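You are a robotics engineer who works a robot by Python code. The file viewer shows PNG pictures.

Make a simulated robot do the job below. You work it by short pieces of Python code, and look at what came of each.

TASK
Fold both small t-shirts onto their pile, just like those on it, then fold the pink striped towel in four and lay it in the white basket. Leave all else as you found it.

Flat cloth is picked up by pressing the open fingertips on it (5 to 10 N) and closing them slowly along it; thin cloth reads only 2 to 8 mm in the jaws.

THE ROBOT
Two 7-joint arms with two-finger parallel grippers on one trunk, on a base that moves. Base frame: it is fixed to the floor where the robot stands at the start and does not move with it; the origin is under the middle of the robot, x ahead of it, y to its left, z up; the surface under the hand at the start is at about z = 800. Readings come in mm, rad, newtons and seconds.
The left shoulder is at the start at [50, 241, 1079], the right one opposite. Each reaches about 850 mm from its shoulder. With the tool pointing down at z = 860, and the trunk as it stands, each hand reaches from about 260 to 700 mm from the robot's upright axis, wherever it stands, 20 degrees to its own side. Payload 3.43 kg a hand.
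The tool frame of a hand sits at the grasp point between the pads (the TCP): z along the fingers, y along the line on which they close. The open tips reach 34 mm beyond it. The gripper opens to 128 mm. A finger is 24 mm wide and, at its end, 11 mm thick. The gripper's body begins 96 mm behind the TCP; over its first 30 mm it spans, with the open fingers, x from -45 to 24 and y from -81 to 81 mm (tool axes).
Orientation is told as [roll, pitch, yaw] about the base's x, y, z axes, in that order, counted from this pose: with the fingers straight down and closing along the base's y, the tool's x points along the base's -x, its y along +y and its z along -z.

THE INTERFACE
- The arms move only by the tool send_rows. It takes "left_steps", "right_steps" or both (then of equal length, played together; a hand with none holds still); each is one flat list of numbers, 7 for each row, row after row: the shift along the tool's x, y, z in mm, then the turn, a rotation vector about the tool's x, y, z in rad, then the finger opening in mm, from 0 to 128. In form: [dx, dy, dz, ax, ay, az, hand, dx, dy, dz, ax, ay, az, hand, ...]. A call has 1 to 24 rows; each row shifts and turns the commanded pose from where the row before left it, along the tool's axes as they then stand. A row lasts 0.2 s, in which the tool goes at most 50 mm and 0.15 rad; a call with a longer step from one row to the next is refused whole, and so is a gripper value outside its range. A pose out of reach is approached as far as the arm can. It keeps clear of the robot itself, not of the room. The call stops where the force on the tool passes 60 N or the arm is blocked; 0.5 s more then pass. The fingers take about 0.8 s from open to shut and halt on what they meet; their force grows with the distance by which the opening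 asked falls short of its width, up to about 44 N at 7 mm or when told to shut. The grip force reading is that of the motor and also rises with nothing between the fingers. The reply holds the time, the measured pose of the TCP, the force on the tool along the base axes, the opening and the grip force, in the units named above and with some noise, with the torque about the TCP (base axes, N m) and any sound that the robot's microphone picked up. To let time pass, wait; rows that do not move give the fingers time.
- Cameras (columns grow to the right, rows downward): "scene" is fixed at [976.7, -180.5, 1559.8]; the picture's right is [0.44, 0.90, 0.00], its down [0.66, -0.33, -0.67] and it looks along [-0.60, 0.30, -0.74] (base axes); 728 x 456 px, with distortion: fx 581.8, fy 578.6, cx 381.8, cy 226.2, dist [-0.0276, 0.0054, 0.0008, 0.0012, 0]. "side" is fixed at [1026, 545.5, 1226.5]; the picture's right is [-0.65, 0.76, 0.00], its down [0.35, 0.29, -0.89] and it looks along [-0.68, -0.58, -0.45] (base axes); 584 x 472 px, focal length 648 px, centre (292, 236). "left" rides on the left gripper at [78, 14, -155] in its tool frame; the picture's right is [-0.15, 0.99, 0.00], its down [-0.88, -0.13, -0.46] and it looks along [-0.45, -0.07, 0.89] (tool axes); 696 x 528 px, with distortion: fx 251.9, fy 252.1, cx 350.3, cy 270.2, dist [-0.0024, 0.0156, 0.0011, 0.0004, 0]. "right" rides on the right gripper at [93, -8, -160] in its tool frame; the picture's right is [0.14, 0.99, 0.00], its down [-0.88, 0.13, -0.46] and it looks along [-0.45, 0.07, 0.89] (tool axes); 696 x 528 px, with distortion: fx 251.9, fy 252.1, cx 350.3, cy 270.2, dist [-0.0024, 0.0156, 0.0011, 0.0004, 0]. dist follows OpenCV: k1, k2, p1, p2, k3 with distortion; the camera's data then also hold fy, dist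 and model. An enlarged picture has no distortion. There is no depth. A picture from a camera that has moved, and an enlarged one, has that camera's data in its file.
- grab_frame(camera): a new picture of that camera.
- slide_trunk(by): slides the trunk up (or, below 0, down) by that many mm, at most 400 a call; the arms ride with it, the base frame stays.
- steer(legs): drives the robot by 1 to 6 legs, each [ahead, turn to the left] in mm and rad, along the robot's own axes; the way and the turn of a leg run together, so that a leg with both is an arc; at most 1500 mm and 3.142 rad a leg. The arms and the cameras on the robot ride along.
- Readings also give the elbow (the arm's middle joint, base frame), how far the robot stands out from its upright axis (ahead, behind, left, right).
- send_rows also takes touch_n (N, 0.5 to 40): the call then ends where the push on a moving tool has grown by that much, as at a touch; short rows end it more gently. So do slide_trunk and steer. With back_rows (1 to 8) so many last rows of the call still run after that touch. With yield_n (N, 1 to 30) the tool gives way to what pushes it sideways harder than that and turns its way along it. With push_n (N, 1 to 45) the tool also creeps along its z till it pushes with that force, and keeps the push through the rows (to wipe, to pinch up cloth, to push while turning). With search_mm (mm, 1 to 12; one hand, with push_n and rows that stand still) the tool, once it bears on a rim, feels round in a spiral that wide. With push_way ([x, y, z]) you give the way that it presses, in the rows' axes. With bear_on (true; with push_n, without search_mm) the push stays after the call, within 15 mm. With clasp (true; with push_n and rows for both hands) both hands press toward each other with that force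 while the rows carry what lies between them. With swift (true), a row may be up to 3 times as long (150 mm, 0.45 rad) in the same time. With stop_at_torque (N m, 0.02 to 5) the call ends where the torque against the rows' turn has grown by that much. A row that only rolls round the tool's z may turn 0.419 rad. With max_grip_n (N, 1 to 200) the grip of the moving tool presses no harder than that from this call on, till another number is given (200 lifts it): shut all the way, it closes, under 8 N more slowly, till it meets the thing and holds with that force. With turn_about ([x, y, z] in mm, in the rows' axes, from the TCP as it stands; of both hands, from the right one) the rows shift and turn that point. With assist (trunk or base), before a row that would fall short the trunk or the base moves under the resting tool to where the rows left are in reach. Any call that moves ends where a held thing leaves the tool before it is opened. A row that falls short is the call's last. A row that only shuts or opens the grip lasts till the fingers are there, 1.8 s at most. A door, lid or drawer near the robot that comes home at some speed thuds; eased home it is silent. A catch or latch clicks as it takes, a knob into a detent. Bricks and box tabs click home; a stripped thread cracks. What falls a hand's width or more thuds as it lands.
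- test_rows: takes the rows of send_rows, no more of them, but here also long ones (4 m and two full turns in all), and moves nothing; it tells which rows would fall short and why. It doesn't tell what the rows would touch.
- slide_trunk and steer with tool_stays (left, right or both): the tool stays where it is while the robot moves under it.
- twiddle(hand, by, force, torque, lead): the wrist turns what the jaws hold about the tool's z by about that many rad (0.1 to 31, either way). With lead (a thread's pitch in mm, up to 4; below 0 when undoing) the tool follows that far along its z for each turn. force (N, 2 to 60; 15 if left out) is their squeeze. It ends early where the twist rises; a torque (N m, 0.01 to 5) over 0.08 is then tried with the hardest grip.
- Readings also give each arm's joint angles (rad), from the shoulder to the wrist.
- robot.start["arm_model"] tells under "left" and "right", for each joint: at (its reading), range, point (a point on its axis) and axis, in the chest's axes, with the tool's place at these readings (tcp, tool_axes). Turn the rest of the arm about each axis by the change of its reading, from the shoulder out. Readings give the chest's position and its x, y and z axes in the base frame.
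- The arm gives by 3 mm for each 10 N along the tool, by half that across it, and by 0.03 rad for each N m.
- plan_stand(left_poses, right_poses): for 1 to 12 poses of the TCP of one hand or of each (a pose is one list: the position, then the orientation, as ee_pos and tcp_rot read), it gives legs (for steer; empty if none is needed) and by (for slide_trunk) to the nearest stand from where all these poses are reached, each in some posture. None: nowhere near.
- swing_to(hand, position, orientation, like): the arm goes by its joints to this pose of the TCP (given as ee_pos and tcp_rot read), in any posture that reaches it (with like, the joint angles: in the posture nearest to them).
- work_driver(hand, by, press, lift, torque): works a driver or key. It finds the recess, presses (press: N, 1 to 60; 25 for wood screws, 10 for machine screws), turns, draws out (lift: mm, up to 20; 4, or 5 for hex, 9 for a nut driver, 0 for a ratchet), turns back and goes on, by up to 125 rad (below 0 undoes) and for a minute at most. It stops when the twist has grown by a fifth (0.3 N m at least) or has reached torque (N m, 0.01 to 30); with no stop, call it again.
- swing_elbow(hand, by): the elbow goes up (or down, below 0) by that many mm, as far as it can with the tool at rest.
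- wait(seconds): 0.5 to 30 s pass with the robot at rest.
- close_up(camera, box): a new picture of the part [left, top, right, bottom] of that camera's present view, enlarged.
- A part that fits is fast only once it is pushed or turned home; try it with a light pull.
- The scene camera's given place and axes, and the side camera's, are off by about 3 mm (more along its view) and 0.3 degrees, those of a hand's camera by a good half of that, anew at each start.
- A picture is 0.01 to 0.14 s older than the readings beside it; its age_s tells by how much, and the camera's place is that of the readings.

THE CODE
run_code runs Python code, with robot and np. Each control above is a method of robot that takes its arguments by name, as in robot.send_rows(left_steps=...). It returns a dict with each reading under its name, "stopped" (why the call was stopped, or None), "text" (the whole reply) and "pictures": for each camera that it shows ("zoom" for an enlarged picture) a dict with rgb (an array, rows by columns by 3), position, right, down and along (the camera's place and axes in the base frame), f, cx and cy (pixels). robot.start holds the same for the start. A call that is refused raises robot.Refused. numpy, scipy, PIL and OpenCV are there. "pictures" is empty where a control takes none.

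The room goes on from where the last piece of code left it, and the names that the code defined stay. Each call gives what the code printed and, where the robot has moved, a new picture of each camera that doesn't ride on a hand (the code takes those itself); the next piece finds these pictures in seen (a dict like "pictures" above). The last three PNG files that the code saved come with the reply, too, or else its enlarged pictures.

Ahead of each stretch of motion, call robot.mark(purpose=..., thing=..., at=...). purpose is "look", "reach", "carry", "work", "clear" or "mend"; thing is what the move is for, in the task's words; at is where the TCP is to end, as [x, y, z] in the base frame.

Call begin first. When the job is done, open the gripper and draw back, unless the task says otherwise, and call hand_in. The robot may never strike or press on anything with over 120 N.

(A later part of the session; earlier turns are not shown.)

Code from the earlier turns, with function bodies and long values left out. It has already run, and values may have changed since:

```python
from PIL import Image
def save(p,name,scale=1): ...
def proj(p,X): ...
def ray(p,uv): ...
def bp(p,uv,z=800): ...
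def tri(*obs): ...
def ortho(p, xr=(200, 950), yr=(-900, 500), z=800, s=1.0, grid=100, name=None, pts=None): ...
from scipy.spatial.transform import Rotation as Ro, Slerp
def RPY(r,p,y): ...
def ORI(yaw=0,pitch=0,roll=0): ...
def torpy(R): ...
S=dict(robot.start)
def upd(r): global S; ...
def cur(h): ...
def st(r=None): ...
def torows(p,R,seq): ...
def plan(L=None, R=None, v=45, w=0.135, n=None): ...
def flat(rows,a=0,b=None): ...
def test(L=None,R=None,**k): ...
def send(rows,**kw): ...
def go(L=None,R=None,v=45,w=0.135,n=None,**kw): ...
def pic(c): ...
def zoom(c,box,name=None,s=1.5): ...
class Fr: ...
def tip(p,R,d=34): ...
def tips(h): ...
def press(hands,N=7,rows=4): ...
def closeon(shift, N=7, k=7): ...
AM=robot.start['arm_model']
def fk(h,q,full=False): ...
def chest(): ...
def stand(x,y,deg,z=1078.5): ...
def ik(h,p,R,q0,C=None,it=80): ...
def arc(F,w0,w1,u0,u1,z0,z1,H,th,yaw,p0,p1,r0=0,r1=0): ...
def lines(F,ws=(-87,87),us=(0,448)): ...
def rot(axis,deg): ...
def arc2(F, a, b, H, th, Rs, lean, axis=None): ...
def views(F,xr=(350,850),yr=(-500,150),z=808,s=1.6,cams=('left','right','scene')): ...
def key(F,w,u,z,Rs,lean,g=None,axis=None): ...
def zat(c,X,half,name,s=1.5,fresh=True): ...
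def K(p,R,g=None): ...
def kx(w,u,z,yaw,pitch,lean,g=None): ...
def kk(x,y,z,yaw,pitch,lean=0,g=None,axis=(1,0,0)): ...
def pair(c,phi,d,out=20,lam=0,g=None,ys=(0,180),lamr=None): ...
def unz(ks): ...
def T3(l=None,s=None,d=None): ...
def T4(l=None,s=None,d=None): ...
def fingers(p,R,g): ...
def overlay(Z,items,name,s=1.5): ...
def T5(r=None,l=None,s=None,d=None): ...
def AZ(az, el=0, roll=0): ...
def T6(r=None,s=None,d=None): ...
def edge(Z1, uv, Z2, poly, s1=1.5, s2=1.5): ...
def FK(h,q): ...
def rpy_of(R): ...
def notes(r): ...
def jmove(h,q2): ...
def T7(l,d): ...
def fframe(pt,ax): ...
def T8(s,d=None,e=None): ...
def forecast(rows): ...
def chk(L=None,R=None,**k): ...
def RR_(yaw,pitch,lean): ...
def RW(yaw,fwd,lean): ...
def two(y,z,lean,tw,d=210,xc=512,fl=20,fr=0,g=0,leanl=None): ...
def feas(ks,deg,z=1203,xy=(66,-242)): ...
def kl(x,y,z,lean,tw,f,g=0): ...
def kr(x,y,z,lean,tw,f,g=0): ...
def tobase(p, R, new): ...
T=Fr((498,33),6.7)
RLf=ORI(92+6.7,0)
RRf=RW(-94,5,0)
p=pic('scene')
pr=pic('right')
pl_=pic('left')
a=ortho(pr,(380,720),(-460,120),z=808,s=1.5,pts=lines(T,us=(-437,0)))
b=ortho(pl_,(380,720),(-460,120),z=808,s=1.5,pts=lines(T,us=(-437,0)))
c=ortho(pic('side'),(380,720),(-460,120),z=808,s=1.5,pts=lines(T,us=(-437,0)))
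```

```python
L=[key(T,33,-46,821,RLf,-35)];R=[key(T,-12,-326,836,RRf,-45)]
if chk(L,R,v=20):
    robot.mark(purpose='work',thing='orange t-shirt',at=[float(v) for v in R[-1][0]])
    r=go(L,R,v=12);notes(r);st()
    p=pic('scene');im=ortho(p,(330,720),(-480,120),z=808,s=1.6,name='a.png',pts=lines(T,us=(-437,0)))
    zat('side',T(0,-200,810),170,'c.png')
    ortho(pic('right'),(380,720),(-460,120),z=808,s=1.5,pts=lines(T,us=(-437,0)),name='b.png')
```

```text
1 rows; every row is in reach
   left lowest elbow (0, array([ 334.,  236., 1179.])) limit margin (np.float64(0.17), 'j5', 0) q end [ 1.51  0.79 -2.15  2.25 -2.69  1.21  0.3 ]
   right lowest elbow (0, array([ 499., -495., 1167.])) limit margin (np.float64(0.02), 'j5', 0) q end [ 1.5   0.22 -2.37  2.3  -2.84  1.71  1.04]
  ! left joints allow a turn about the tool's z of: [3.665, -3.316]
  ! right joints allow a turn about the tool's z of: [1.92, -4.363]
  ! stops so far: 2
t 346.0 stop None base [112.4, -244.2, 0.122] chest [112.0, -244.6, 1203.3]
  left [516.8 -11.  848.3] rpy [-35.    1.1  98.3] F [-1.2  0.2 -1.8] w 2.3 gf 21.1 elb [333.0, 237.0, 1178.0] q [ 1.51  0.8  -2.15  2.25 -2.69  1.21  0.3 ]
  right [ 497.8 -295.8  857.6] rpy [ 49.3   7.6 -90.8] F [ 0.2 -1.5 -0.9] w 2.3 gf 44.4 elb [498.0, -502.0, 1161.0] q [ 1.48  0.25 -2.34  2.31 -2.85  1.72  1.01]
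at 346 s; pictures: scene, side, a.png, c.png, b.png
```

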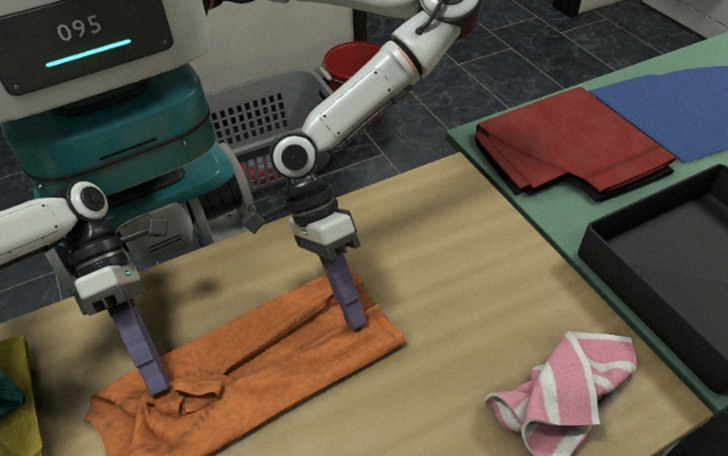

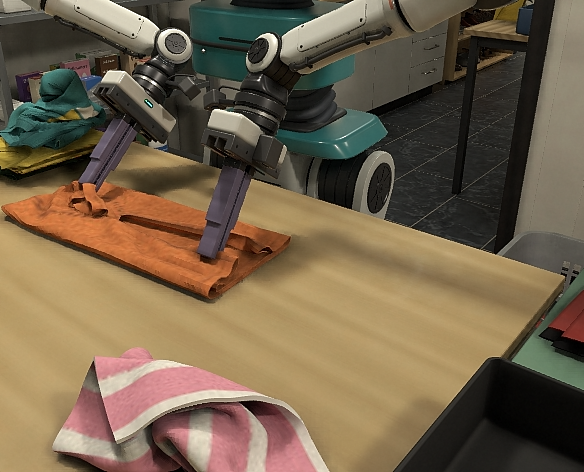

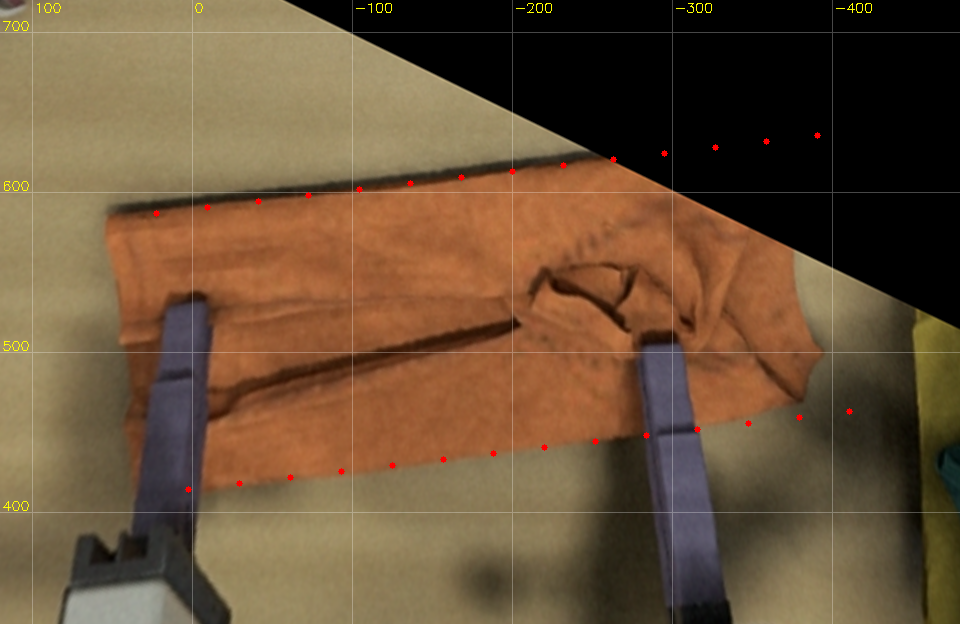

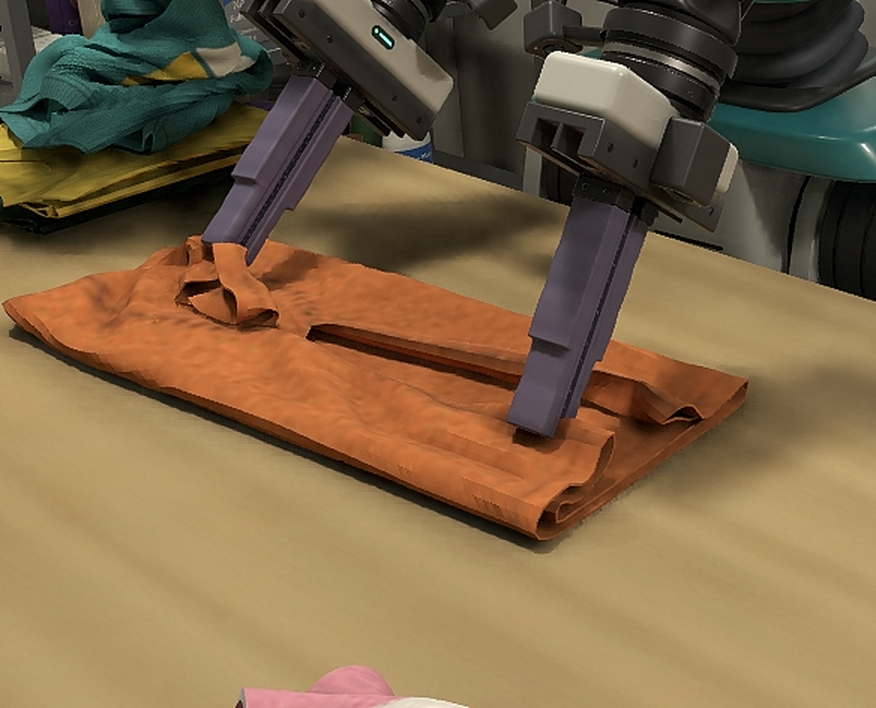

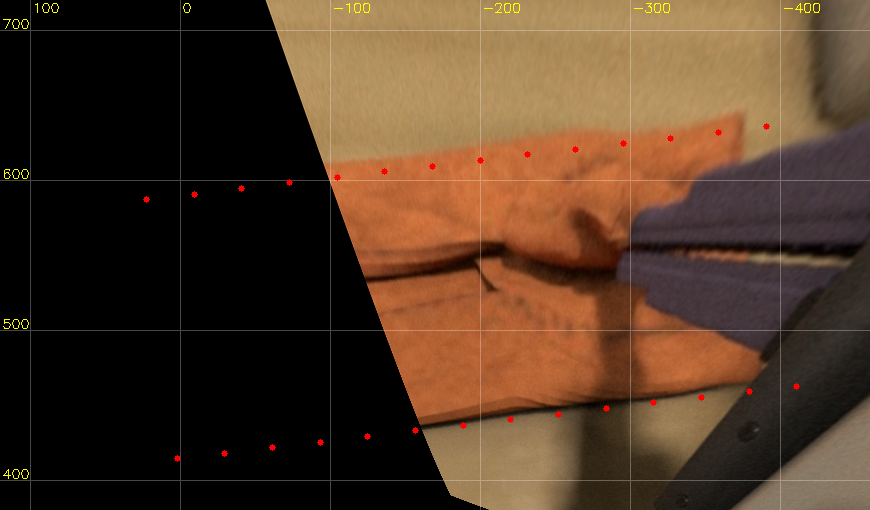

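```python
L=[key(T,27,-46,821,RLf,-35,26),key(T,8,-46,836,RLf,-32,26),key(T,-20,-40,880,RLf,-15,30)]
R=[key(T,-19,-326,836,RRf,-45,28),key(T,-40,-326,846,RRf,-42,28),key(T,-45,-320,885,RRf,-25,20)]
if chk(L,R,v=30):
    robot.mark(purpose='clear',thing='orange t-shirt',at=[float(v) for v in R[-1][0]])
    r=go(L,R,n=[3,2,3]);notes(r);st()
    p=pic('scene');im=ortho(p,(330,720),(-480,120),z=815,s=1.6,name='a.png',pts=lines(T,us=(-437,0)))
    zat('side',T(0,-290,820),90,'c.png')
    zat('scene',T(0,-290,820),90,'b.png')
```

```text
5 rows; every row is in reach
   left lowest elbow (0, array([ 332.,  237., 1177.])) limit margin (np.float64(0.16), 'j5', 0) q end [ 1.78  0.87 -2.05  2.29 -1.95  1.21 -0.04]
   right lowest elbow (0, array([ 499., -492., 1164.])) limit margin (np.float64(0.02), 'j5', 0) q end [ 1.71  0.39 -2.05  2.41 -2.27  1.47  0.77]
  ! left joints allow a turn about the tool's z of: [3.142, -3.142]
  ! right joints allow a turn about the tool's z of: [2.967, -3.316]
  ! stops so far: 2
t 348.3 stop None base [112.4, -244.2, 0.122] chest [112.1, -244.5, 1203.2]
  left [473.8 -10.2 913.4] rpy [-15.1   0.9  98.6] F [-1.2  1.4 -0.5] w 30.4 gf 0.0 elb [313.0, 251.0, 1239.0] q [ 1.78  0.87 -2.05  2.3  -1.96  1.21 -0.04]
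  right [ 474.  -291.6  914.5] rpy [ 29.8   4.9 -92.8] F [-1.3 -1.8 -2. ] w 19.5 gf 0.1 elb [492.0, -549.0, 1226.0] q [ 1.68  0.41 -2.03  2.41 -2.29  1.49  0.75]
at 348 s; pictures: scene, side, a.png, c.png, b.png
```

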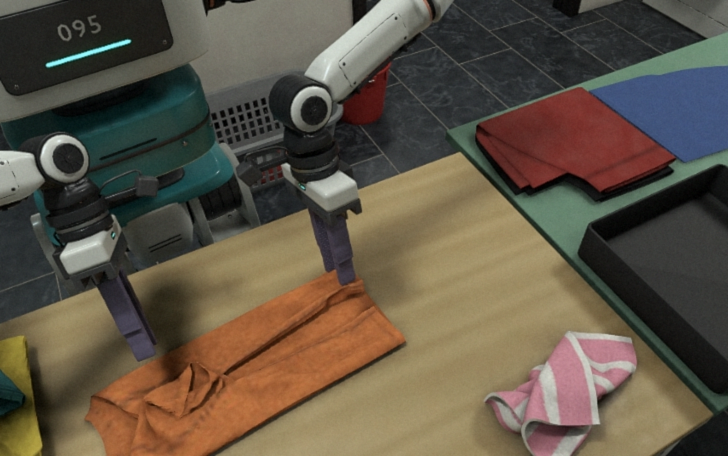

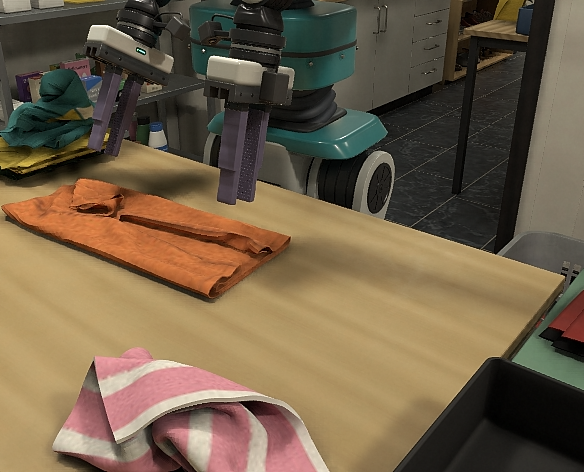

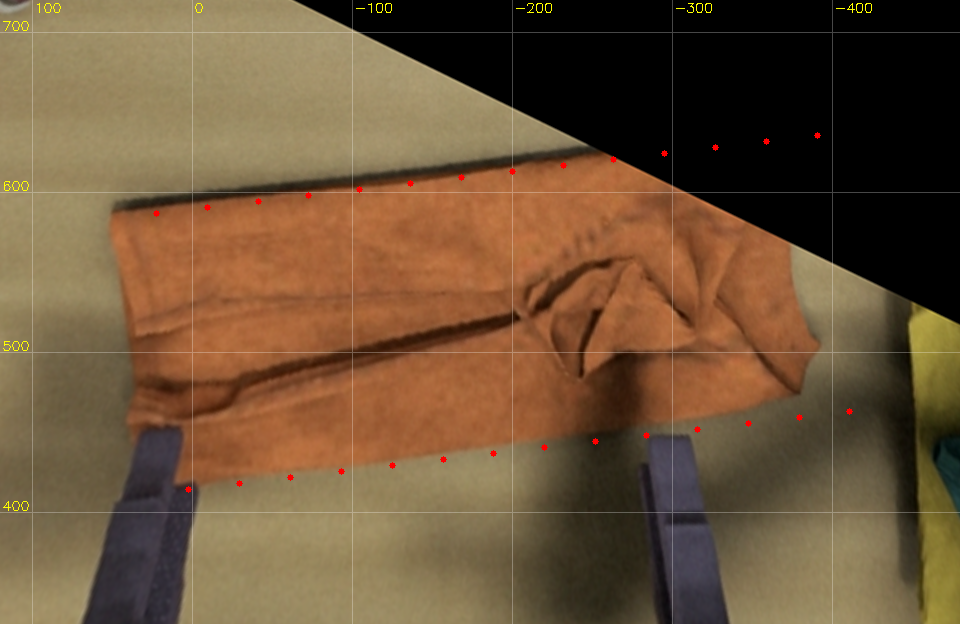

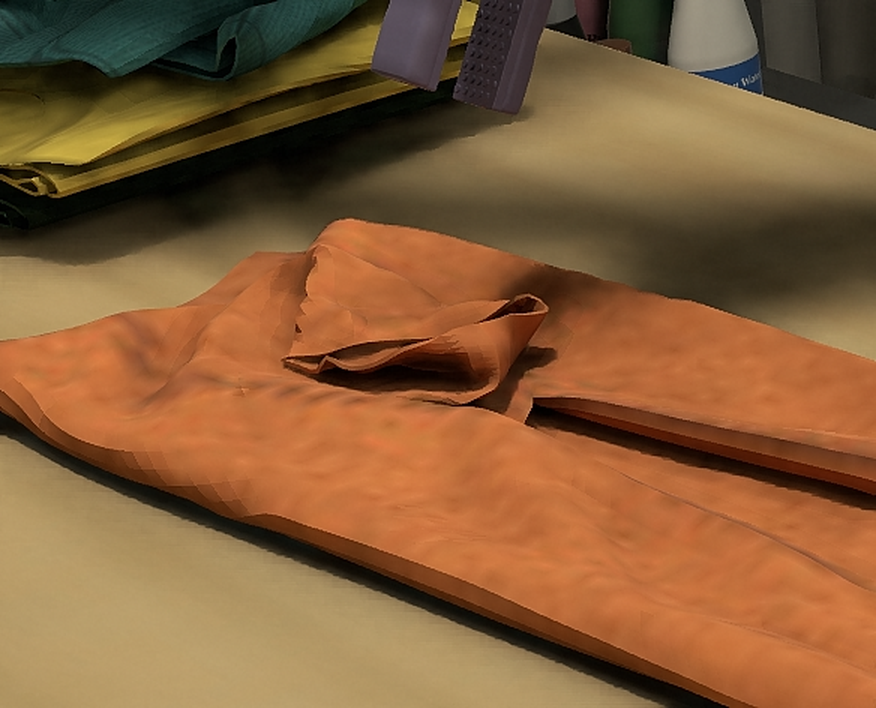

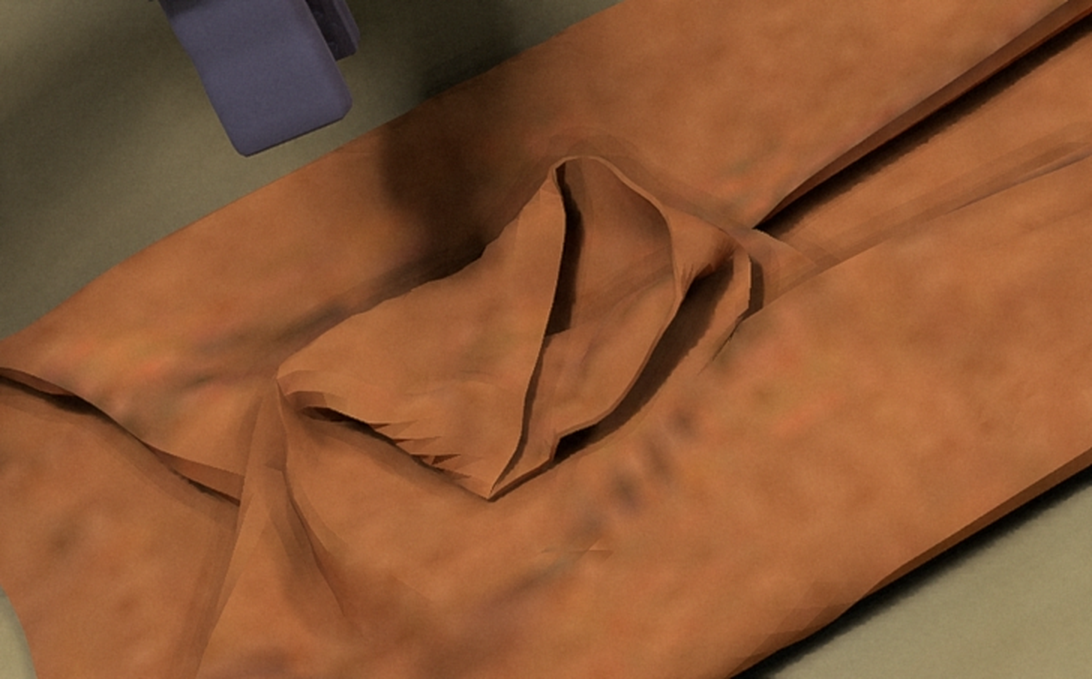

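```python
Z1=zat('scene',T(0,-290,820),90,'b.png');Z2=zat('side',T(0,-290,820),90,'c.png')
for a,b in [((490,497),(283,360)),((570,160),(535,297)),((278,378),(345,220)),((745,250),(490,400)),((755,228),(535,398)),((620,405),(400,390))]:
    X=tri((Z1,np.array(a)/1.5),(Z2,np.array(b)/1.5));print(X)
```

```text
(array([ 570.4, -275.6,  827.8]), [2.8, 2.8])
(array([ 502.6, -238.9,  837.1]), [3.0, 3.0])
(array([ 529.1, -307.1,  849.5]), [2.5, 2.5])
(array([ 539.3, -209.8,  825.5]), [5.9, 5.9])
(array([ 529.3, -205.6,  821.8]), [3.0, 3.0])
(array([ 553.8, -244.7,  819.2]), [0.1, 0.1])
at 348 s; pictures: b.png, c.png
```

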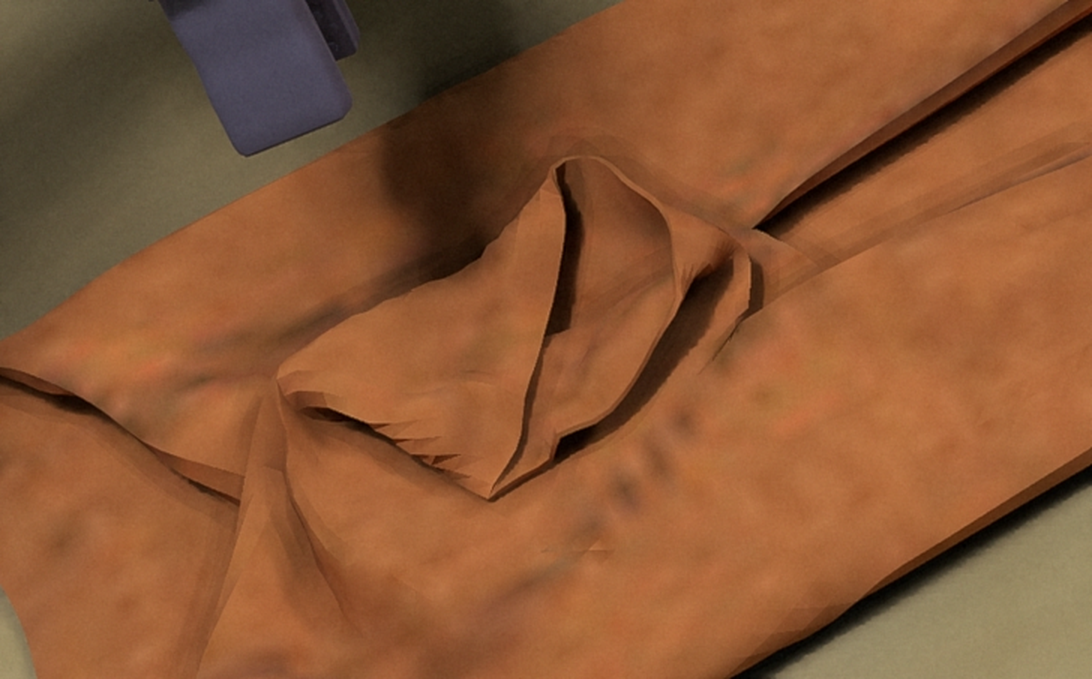

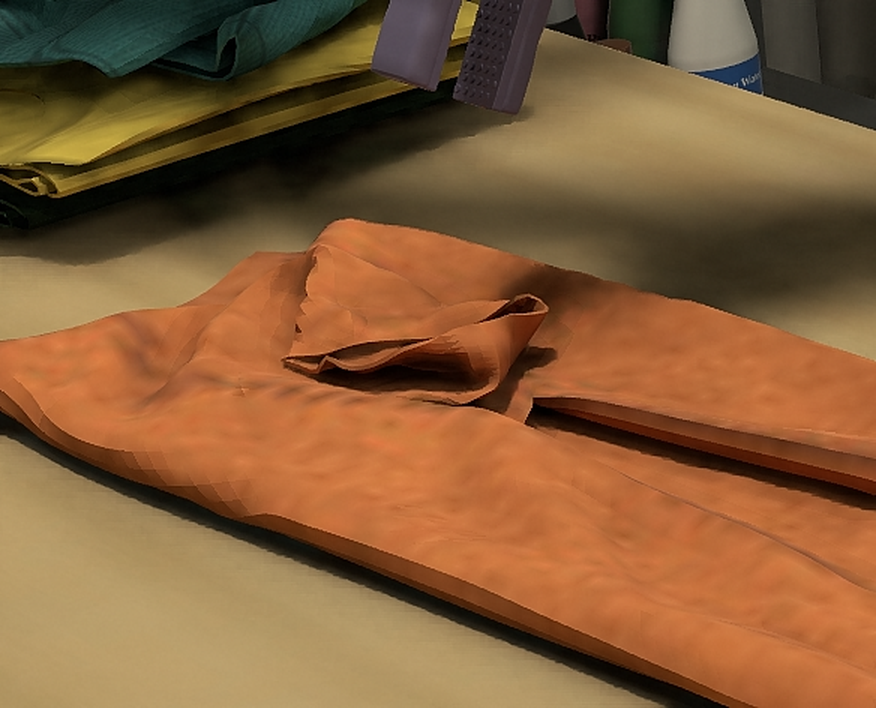

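```python
R=[key(T,30,-314,876,RRf,-15,0),key(T,56,-310,845,RRf,-10,0),key(T,54,-310,818,RRf,-10,0),key(T,10,-312,820,RRf,-10,0),key(T,-35,-316,821,RRf,-14,0),key(T,-80,-320,820,RRf,-18,0),key(T,-100,-316,850,RRf,-18,0),key(T,-85,-280,895,RRf,-10,10)]
if chk(None,R,n=[3,2,2,3,3,3,2,2]):
    robot.mark(purpose='work',thing='orange t-shirt',at=[float(v) for v in R[5][0]])
    r=go(None,R,n=[3,2,2,3,3,3,2,2]);notes(r);st()
    p=pic('scene');im=ortho(p,(330,720),(-480,120),z=815,s=1.6,name='a.png',pts=lines(T,us=(-437,0)))
    zat('side',T(0,-290,820),90,'c.png')
    zat('scene',T(0,-290,820),90,'b.png')
```

```text
20 rows; every row is in reach
   right lowest elbow (15, array([ 495., -541., 1184.])) limit margin (np.float64(0.07), 'j4', 17) q end [ 1.69  0.34 -1.85  2.29 -1.89  1.43  0.61]
  ! right joints allow a turn about the tool's z of: [2.618, -3.665]
  ! stops so far: 2
t 353.1 stop None base [112.4, -244.2, 0.122] chest [112.0, -244.5, 1201.0]
  left [474.  -10.1 912.9] rpy [-15.2   0.8  98.6] F [-1.9  0.6 -1. ] w 30.4 gf 0.1 elb [313.0, 251.0, 1237.0] q [ 1.78  0.87 -2.05  2.3  -1.95  1.21 -0.04]
  right [ 437.3 -255.7  927.3] rpy [ 15.1   2.1 -93.7] F [-1.7 -2.1 -1.4] w 9.9 gf 0.1 elb [497.0, -526.0, 1226.0] q [ 1.67  0.34 -1.83  2.29 -1.89  1.45  0.61]
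at 353 s; pictures: scene, side, a.png, c.png, b.png
```

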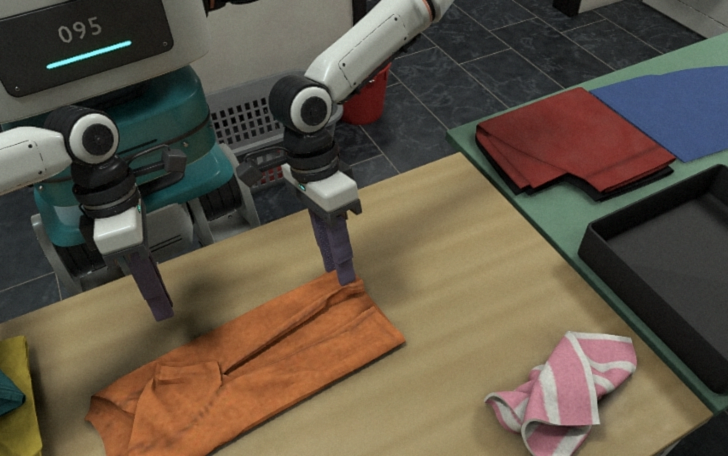

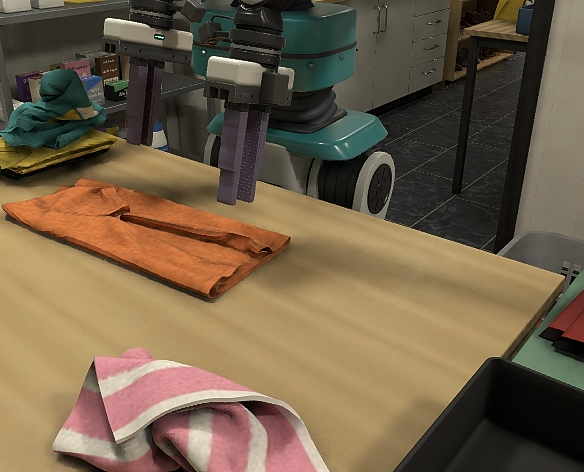

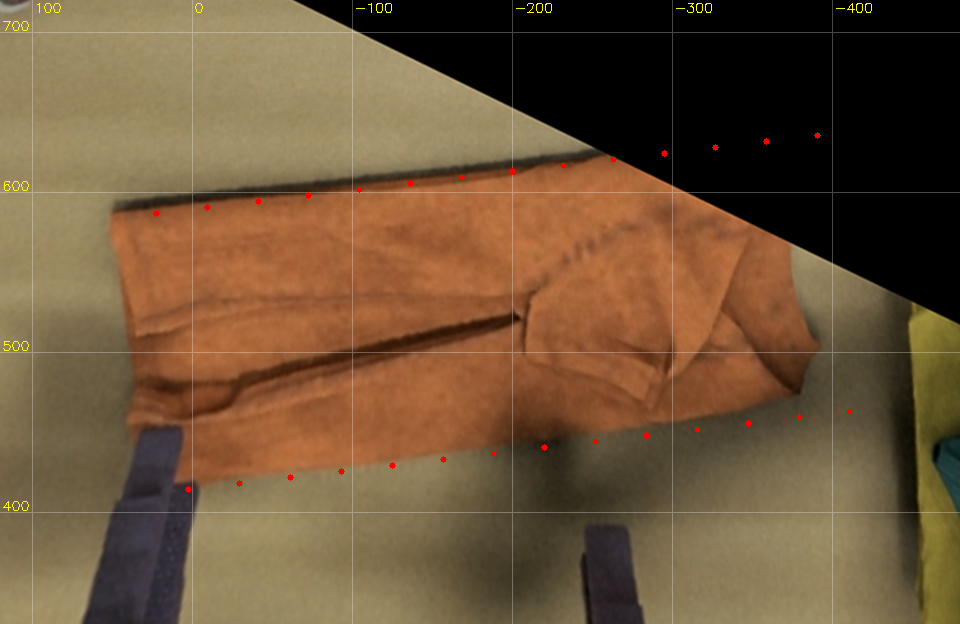

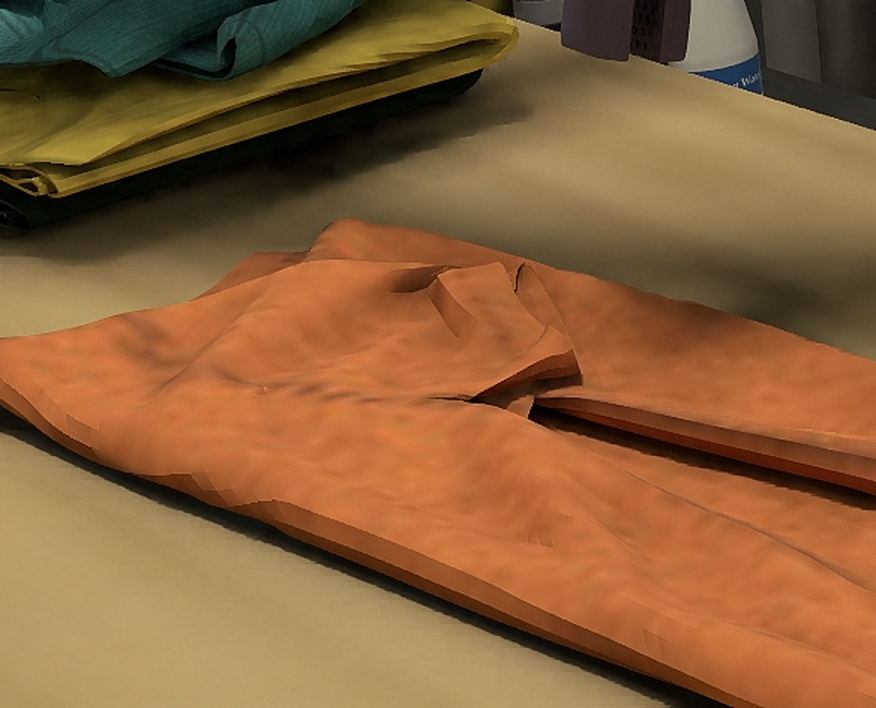

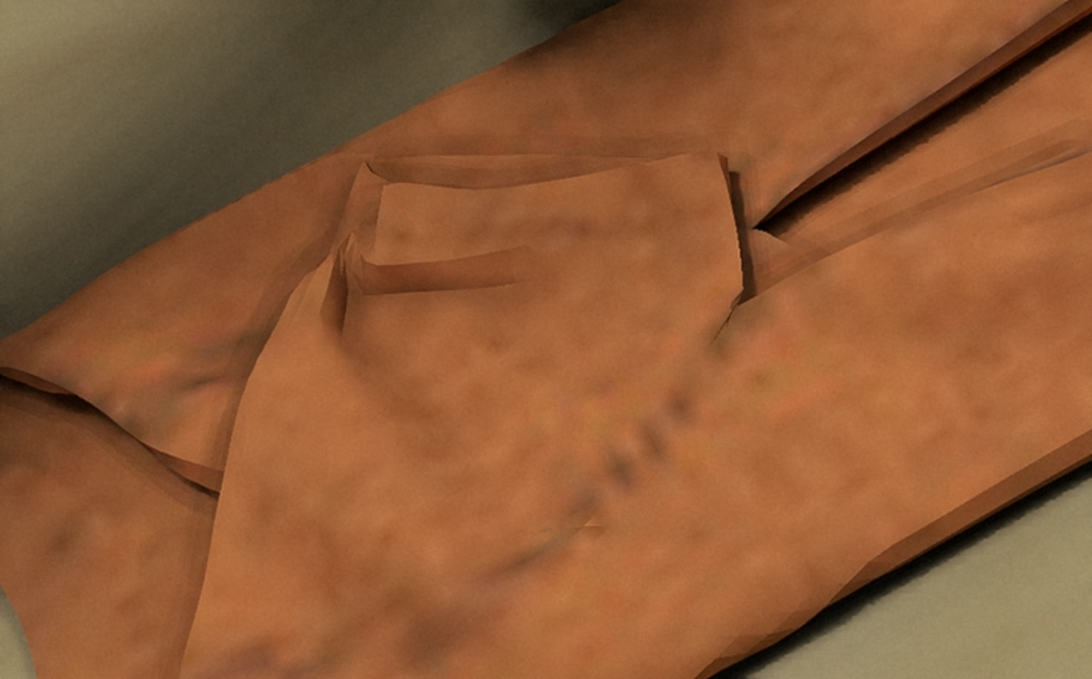

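```python
Z1=zat('scene',T(0,-20,810),80,'b.png');Z2=zat('side',T(0,-20,810),90,'c.png')
ortho(Z1,(380,630),(-100,100),z=808,s=4,grid=50,name='a.png',pts=[T(w,u,0) for w in (-87,-58,0,58,87) for u in (0,-24)])
```

```text
at 353 s; pictures: b.png, c.png, a.png
```

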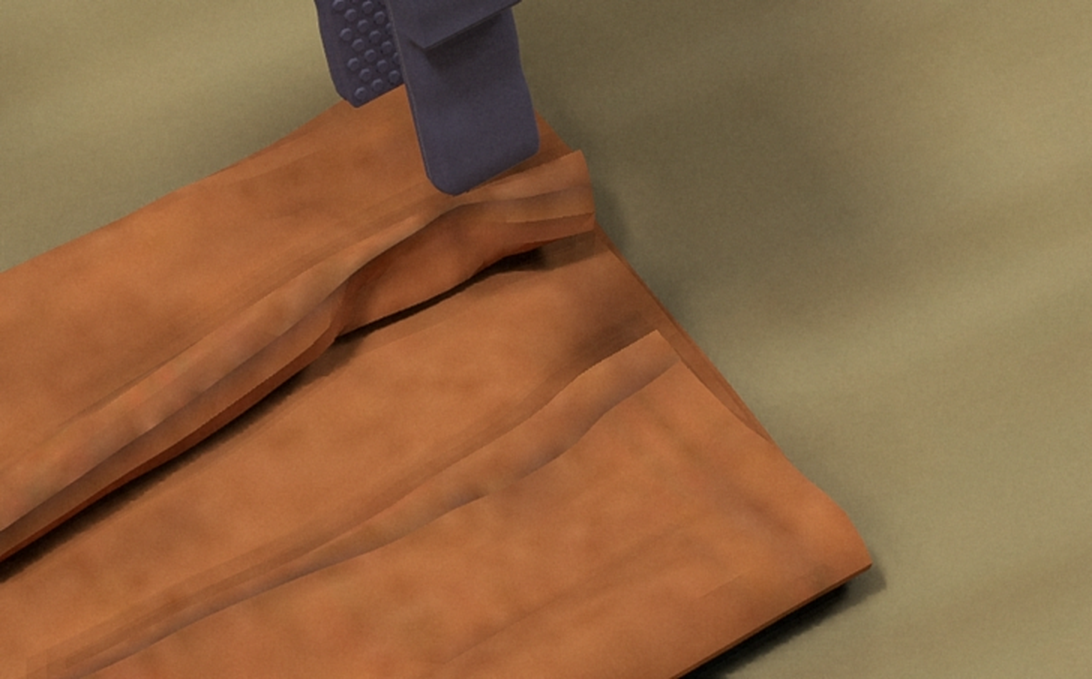

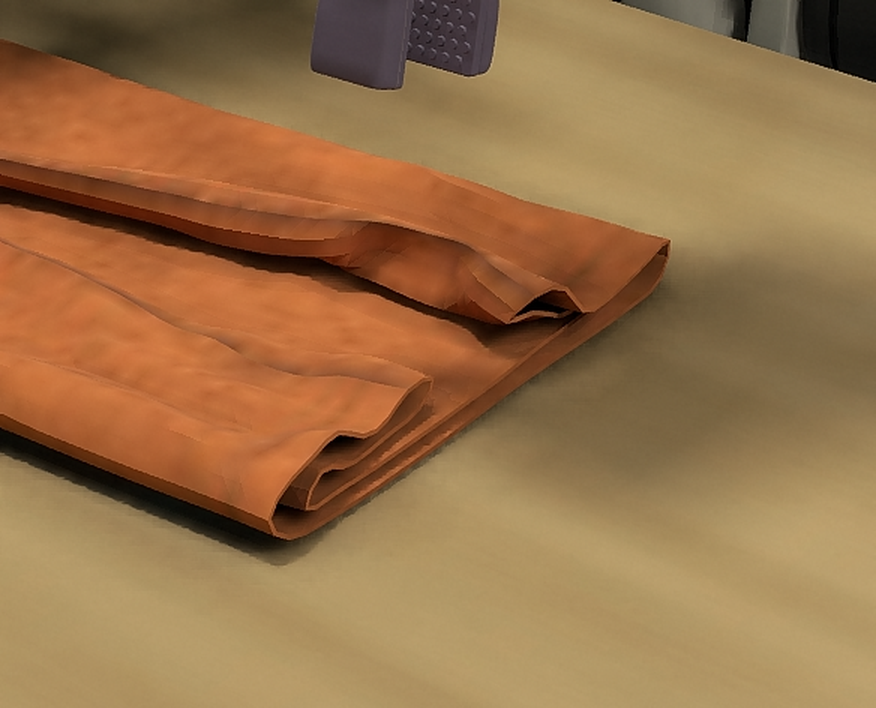

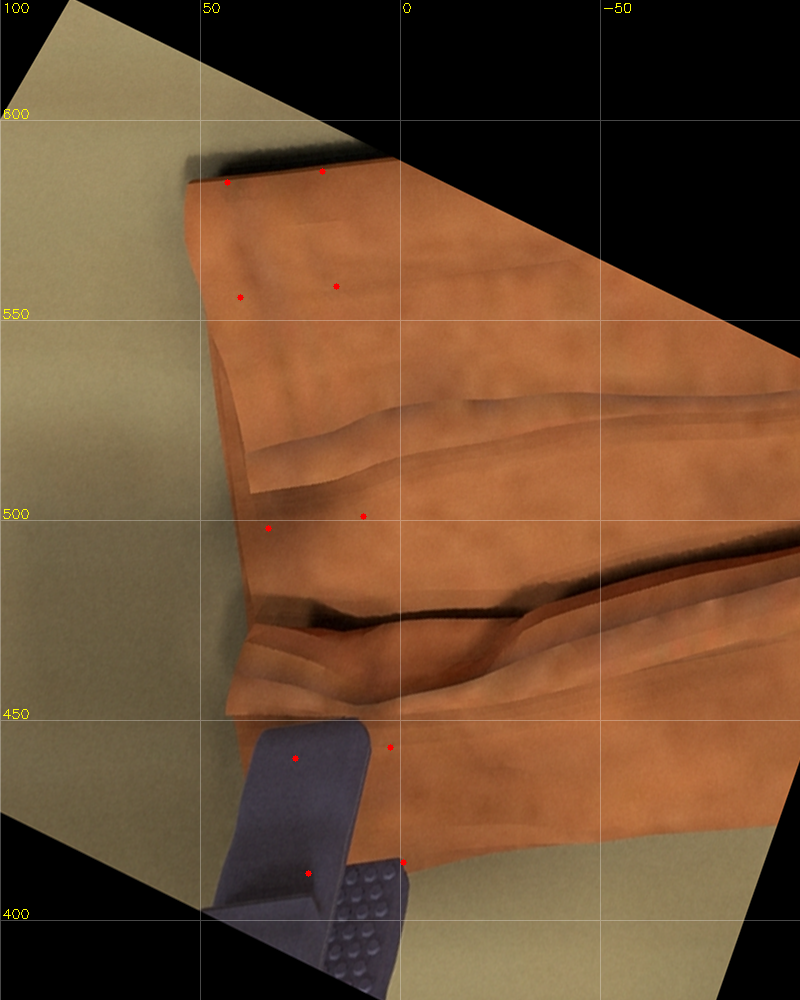

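```python
def cf(u,z,lam,g=None,out=20,d=116,F=None,w=0,ys=(0,180)):
    F=T if F is None else F
    # left near, right far; lam>0: fingers toward +u
    return pair(F(w,u,z),186.7,d,out,-lam,g,ys)
k=cf(0,806,-10);print(k[0][1][:,2].round(2),k[1][1][:,2].round(2),k[0][0].round(),k[1][0].round())
def feas2(ks,deg,z=1203,xy=(66,-258),q0=None):
    out=[]
    for j,h in enumerate(('left','right')):
        q=np.array(S[h+'_joint angles']);rg=np.array(AM[h]['range']);o=[]
        # walk there from the present pose in the robot's frame
        c,A=chest();c2,A2=stand(xy[0],xy[1],deg,z);p0,R0=cur(h);p0=c2+A2@A.T@(p0-c);R0=A2@A.T@R0
        for k in ks:
            rv=Ro.from_matrix(R0.T@k[j][1]).as_rotvec()
            for a in np.linspace(.125,1,8):
                q,e1,e2=ik(h,p0+(k[j][0]-p0)*a,R0@Ro.from_rotvec(rv*a).as_matrix(),q,(c2,A2),it=25)
            p0,R0=k[j][0],k[j][1];m=np.minimum(q-rg[:,0],rg[:,1]-q)
            o.append('%d/%.2f j%d'%(e1+e2*300,m.min(),m.argmin()+1))
        out.append(h+' '+' | '.join(o))
    print(deg,z,*out,sep='\n   ')
ks=[cf(0,860,-10),cf(0,806,-10),cf(-60,900,0),cf(-200,990,15),cf(-330,930,30),cf(-400,850,35)]
for ys in[(0,180),(180,0)]:
  ks=[cf(0,860,-10,ys=ys),cf(0,806,-10,ys=ys),cf(-60,900,0,ys=ys),cf(-200,990,15,ys=ys),cf(-330,930,30,ys=ys),cf(-400,850,35,ys=ys)]
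  for dg in (34,25,15,-5,-20): feas2(ks,dg)
```

```text
[ 0.36 -0.12 -0.93] [-0.32 -0.2  -0.93] [428.  30. 837.] [567.  47. 837.]
34
   1203
   left 0/0.64 j4 | 0/0.71 j4 | 0/0.61 j4 | 0/0.08 j2 | 190/0.02 j2 | 267/0.02 j2
   right 60/0.25 j2 | 71/0.25 j2 | 22/0.02 j4 | 137/0.02 j4 | 190/0.02 j4 | 225/0.02 j4
25
   1203
   left 0/0.48 j4 | 0/0.55 j4 | 0/0.46 j4 | 0/0.23 j2 | 138/0.02 j2 | 227/0.02 j2
   right 112/0.02 j2 | 120/0.02 j2 | 24/0.02 j4 | 0/0.44 j6 | 0/0.38 j7 | 0/0.03 j7
15
   1203
   left 0/0.32 j4 | 0/0.40 j4 | 0/0.30 j4 | 0/0.30 j6 | 80/0.02 j2 | 215/0.02 j2
   right 156/0.02 j2 | 164/0.02 j2 | 67/0.02 j2 | 47/0.02 j4 | 107/0.02 j4 | 157/0.02 j4
-5
   1203
   left 0/0.05 j4 | 0/0.14 j4 | 7/0.02 j4 | 0/0.29 j6 | 0/0.12 j2 | 59/0.02 j2
   right 324/0.02 j2 | 300/0.02 j2 | 205/0.02 j2 | 48/0.02 j2 | 8/0.02 j7 | 53/0.02 j7
-20
   1203
   left 31/0.02 j4 | 0/0.03 j4 | 74/0.02 j4 | 0/0.17 j4 | 0/0.30 j2 | 0/0.02 j2
   right 494/0.02 j2 | 388/0.02 j2 | 361/0.02 j2 | 146/0.02 j2 | 78/0.02 j2 | 116/0.02 j7
34
   1203
   left 0/0.38 j3 | 0/0.33 j3 | 0/0.48 j3 | 0/0.04 j2 | 319/0.02 j2 | 266/0.02 j2
   right 60/0.25 j2 | 70/0.26 j2 | 21/0.02 j4 | 137/0.02 j4 | 165/0.02 j4 | 129/0.02 j4
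25
   1203
   left 0/0.31 j3 | 0/0.28 j3 | 0/0.44 j3 | 0/0.18 j2 | 138/0.02 j2 | 227/0.02 j2
   right 102/0.02 j2 | 112/0.02 j2 | 23/0.02 j4 | 0/0.32 j6 | 0/0.48 j6 | 0/0.56 j6
15
   1203
   left 0/0.23 j3 | 0/0.22 j3 | 0/0.30 j4 | 0/0.35 j2 | 80/0.02 j2 | 223/0.02 j2
   right 156/0.02 j2 | 164/0.02 j2 | 67/0.02 j2 | 0/0.29 j6 | 0/0.42 j6 | 0/0.46 j6
-5
   1203
   left 0/0.05 j4 | 0/0.04 j3 | 8/0.02 j4 | 0/0.39 j4 | 0/0.06 j2 | 59/0.02 j2
   right 304/0.02 j2 | 321/0.02 j2 | 208/0.02 j2 | 48/0.02 j2 | 5/0.10 j4 | 28/0.02 j4
-20
   1203
   left 31/0.02 j4 | 0/0.03 j4 | 74/0.02 j4 | 0/0.17 j4 | 0/0.30 j2 | 0/0.02 j2
   right 401/0.02 j2 | 490/0.02 j2 | 328/0.02 j2 | 148/0.02 j2 | 76/0.02 j2 | 92/0.25 j2
at 353 s; pictures: none, as the robot has not moved
```

```python
def cg(u,z,lam,g=None,ol=0,orr=18,d=116,F=None,w=0,lamr=None,ur=0):
    F=T if F is None else F
    # left far (camera outward), right near; lam>0: fingers toward +u
    Z=rot((0,0,1),np.degrees(np.arctan2(F.w[1],F.w[0])))
    Rl=Z@rot((1,0,0),lam)@rot((0,1,0),ol)@ORI(180);Rr=Z@rot((1,0,0),lam if lamr is None else lamr)@rot((0,1,0),-orr)@ORI(0)
    return K(F(w+d/2,u,z),Rl,g),K(F(w-d/2,u+ur,z),Rr,g)
k=cg(0,806,-8);print(k[0][1][:,2].round(2),k[1][1][:,2].round(2),k[0][0].round(),k[1][0].round())
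ks=[cg(0,860,-8),cg(0,806,-8),cg(-60,900,0),cg(-200,990,15),cg(-330,930,30),cg(-400,850,35)]
for dg in (34,25,15,-5,-20,-34): feas2(ks,dg)
for dg in (13,0,-13): feas2(ks,dg,xy=(112,-244))
```

```text
[ 0.02 -0.14 -0.99] [ 0.32 -0.1  -0.94] [555.  44. 840.] [429.  29. 838.]
34
   1203
   left 0/0.29 j2 | 0/0.23 j2 | 0/0.14 j2 | 133/0.02 j2 | 346/0.02 j2 | 484/0.02 j2
   right 0/0.27 j2 | 0/0.23 j2 | 0/0.56 j2 | 0/0.03 j4 | 63/0.02 j4 | 0/0.02 j2
25
   1203
   left 0/0.62 j2 | 0/0.58 j2 | 0/0.44 j2 | 48/0.02 j2 | 280/0.02 j2 | 417/0.02 j2
   right 0/0.07 j2 | 0/0.03 j2 | 0/0.39 j2 | 0/0.17 j4 | 31/0.02 j4 | 0/0.02 j3
15
   1203
   left 0/0.72 j3 | 0/0.70 j3 | 0/0.65 j6 | 0/0.13 j2 | 169/0.02 j2 | 253/0.02 j2
   right 65/0.02 j2 | 50/0.02 j2 | 0/0.23 j2 | 0/0.21 j6 | 0/0.06 j4 | 0/0.22 j4
-5
   1203
   left 0/0.60 j3 | 0/0.56 j3 | 0/0.61 j3 | 0/0.34 j6 | 20/0.02 j2 | 117/0.02 j2
   right 261/0.02 j2 | 261/0.02 j2 | 107/0.02 j2 | 0/0.52 j2 | 0/0.37 j4 | 0/0.49 j4
-20
   1203
   left 0/0.52 j3 | 0/0.43 j3 | 0/0.54 j4 | 0/0.31 j6 | 0/0.19 j6 | 45/0.02 j2
   right 393/0.02 j2 | 371/0.02 j2 | 255/0.02 j2 | 0/0.25 j2 | 0/0.62 j4 | 0/0.55 j7
-34
   1203
   left 0/0.46 j2 | 0/0.40 j3 | 0/0.38 j4 | 0/0.20 j6 | 0/0.18 j6 | 0/0.19 j6
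   right 289/0.02 j2 | 276/0.02 j2 | 218/0.02 j2 | 2/0.02 j2 | 0/0.51 j2 | 0/0.34 j7
13
   1203
   left 0/0.69 j3 | 0/0.66 j3 | 0/0.67 j6 | 0/0.27 j2 | 154/0.02 j2 | 268/0.02 j2
   right 72/0.02 j2 | 77/0.02 j2 | 0/0.15 j6 | 0/0.10 j6 | 32/0.02 j4 | 0/0.11 j4
0
   1203
   left 0/0.62 j3 | 0/0.58 j3 | 0/0.64 j3 | 0/0.34 j6 | 38/0.02 j2 | 150/0.02 j2
   right 228/0.02 j2 | 150/0.02 j2 | 39/0.02 j2 | 0/0.38 j4 | 0/0.11 j4 | 0/0.26 j4
-13
   1203
   left 0/0.49 j4 | 0/0.47 j3 | 0/0.46 j4 | 0/0.33 j6 | 0/0.17 j6 | 56/0.02 j2
   right 356/0.02 j2 | 292/0.02 j2 | 184/0.02 j2 | 0/0.41 j2 | 0/0.31 j4 | 0/0.45 j4
at 353 s; pictures: none, as the robot has not moved
```

```python
for um,zm,ll,lr in [(-170,975,-15,20),(-150,965,-10,25),(-190,980,-25,20)]:
    print('==',um,zm,ll,lr)
    ks=[cg(0,806,-8,lamr=-5),cg(-60,900,-8,lamr=8),cg(um,zm,ll,lamr=lr)]
    feas2(ks,28)
    ks=[cg(um,zm,ll,lamr=lr),cg(-330,930,15,lamr=30),cg(-400,845,25,lamr=35)]
    feas2(ks,-23)
```

```text
== -170 975 -15 20
28
   1203
   left 0/0.48 j2 | 0/0.43 j2 | 0/0.26 j2
   right 0/0.14 j2 | 0/0.54 j2 | 0/0.14 j4
-23
   1203
   left 0/0.51 j4 | 0/0.42 j6 | 0/0.28 j2
   right 0/0.17 j2 | 0/0.67 j4 | 0/0.50 j7
== -150 965 -10 25
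28
   1203
   left 0/0.48 j2 | 0/0.43 j2 | 0/0.26 j2
   right 0/0.14 j2 | 0/0.54 j2 | 0/0.13 j4
-23
   1203
   left 0/0.51 j4 | 0/0.42 j6 | 0/0.29 j2
   right 0/0.16 j2 | 0/0.67 j4 | 0/0.49 j7
== -190 980 -25 20
28
   1203
   left 0/0.48 j2 | 0/0.43 j2 | 0/0.33 j2
   right 0/0.14 j2 | 0/0.54 j2 | 0/0.09 j4
-23
   1203
   left 0/0.50 j4 | 0/0.43 j6 | 0/0.28 j2
   right 0/0.23 j2 | 0/0.67 j4 | 0/0.50 j7
at 353 s; pictures: none, as the robot has not moved
```

```python
robot.mark(purpose='reach',thing='orange t-shirt',at=[555,44,840])
r=upd(robot.steer(legs=[[-48,0.37]]));notes(r);st()
a=cg(6,880,-8,32,lamr=-5,d=112);b=cg(-1,822,-8,32,lamr=-5,d=112)
chk([a[0],b[0]],[a[1],b[1]])
```

```text
! stops so far: 2
t 354.7 stop None base [68.3, -258.0, 0.489] chest [67.3, -259.1, 1201.0]
  left [321.   90.1 912.8] rpy [-15.2   0.8 119.6] F [-3.1 -0.2 -0.5] w 30.4 gf 0.0 elb [76.0, 276.0, 1237.1] q [ 1.78  0.87 -2.05  2.3  -1.95  1.21 -0.04]
  right [ 374.4 -152.9  927.2] rpy [ 15.1   2.1 -72.6] F [-1.5 -1.6 -1.3] w 9.9 gf 0.0 elb [527.0, -383.0, 1226.0] q [ 1.67  0.34 -1.83  2.29 -1.89  1.45  0.61]
13 rows; every row is in reach
   left lowest elbow (12, array([ 264.,  134., 1164.])) limit margin (np.float64(0.32), 'j4', 0) q end [ 1.47  0.11 -1.81  0.86 -1.35  1.26  0.35]
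   right lowest elbow (12, array([ 443., -228., 1189.])) limit margin (np.float64(0.16), 'j2', 12) q end [ 1.56 -0.24 -1.98  1.25 -1.73  1.36 -1.23]
at 355 s; pictures: scene, side
```

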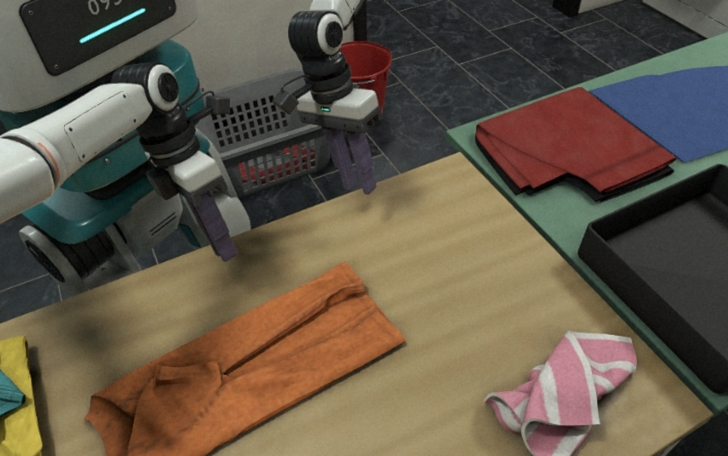

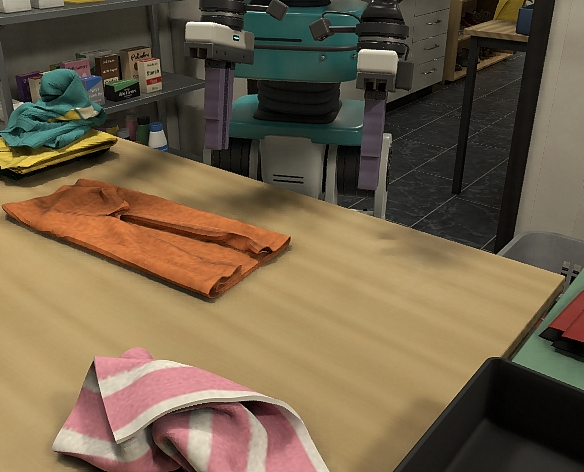

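```python
Z1=zat('scene',T(0,-10,810),80,'b.png');Z2=zat('side',T(0,-10,810),90,'c.png')
ortho(Z1,(380,630),(-100,100),z=808,s=4,grid=50,name='a.png',pts=[T(w,u,0) for w in (-87,-58,0,58,87) for u in (0,-24)])
def tp(k): return (k[0]+k[1][:,2]*34,k[1],k[2])
b=cg(1,805,-8,32,lamr=-5,d=116)
overlay(Z1,[tp(b[0]),tp(b[1])],'b.png');overlay(Z2,[tp(b[0]),tp(b[1])],'c.png')
```

```text
at 355 s; pictures: a.png, b.png, c.png
```

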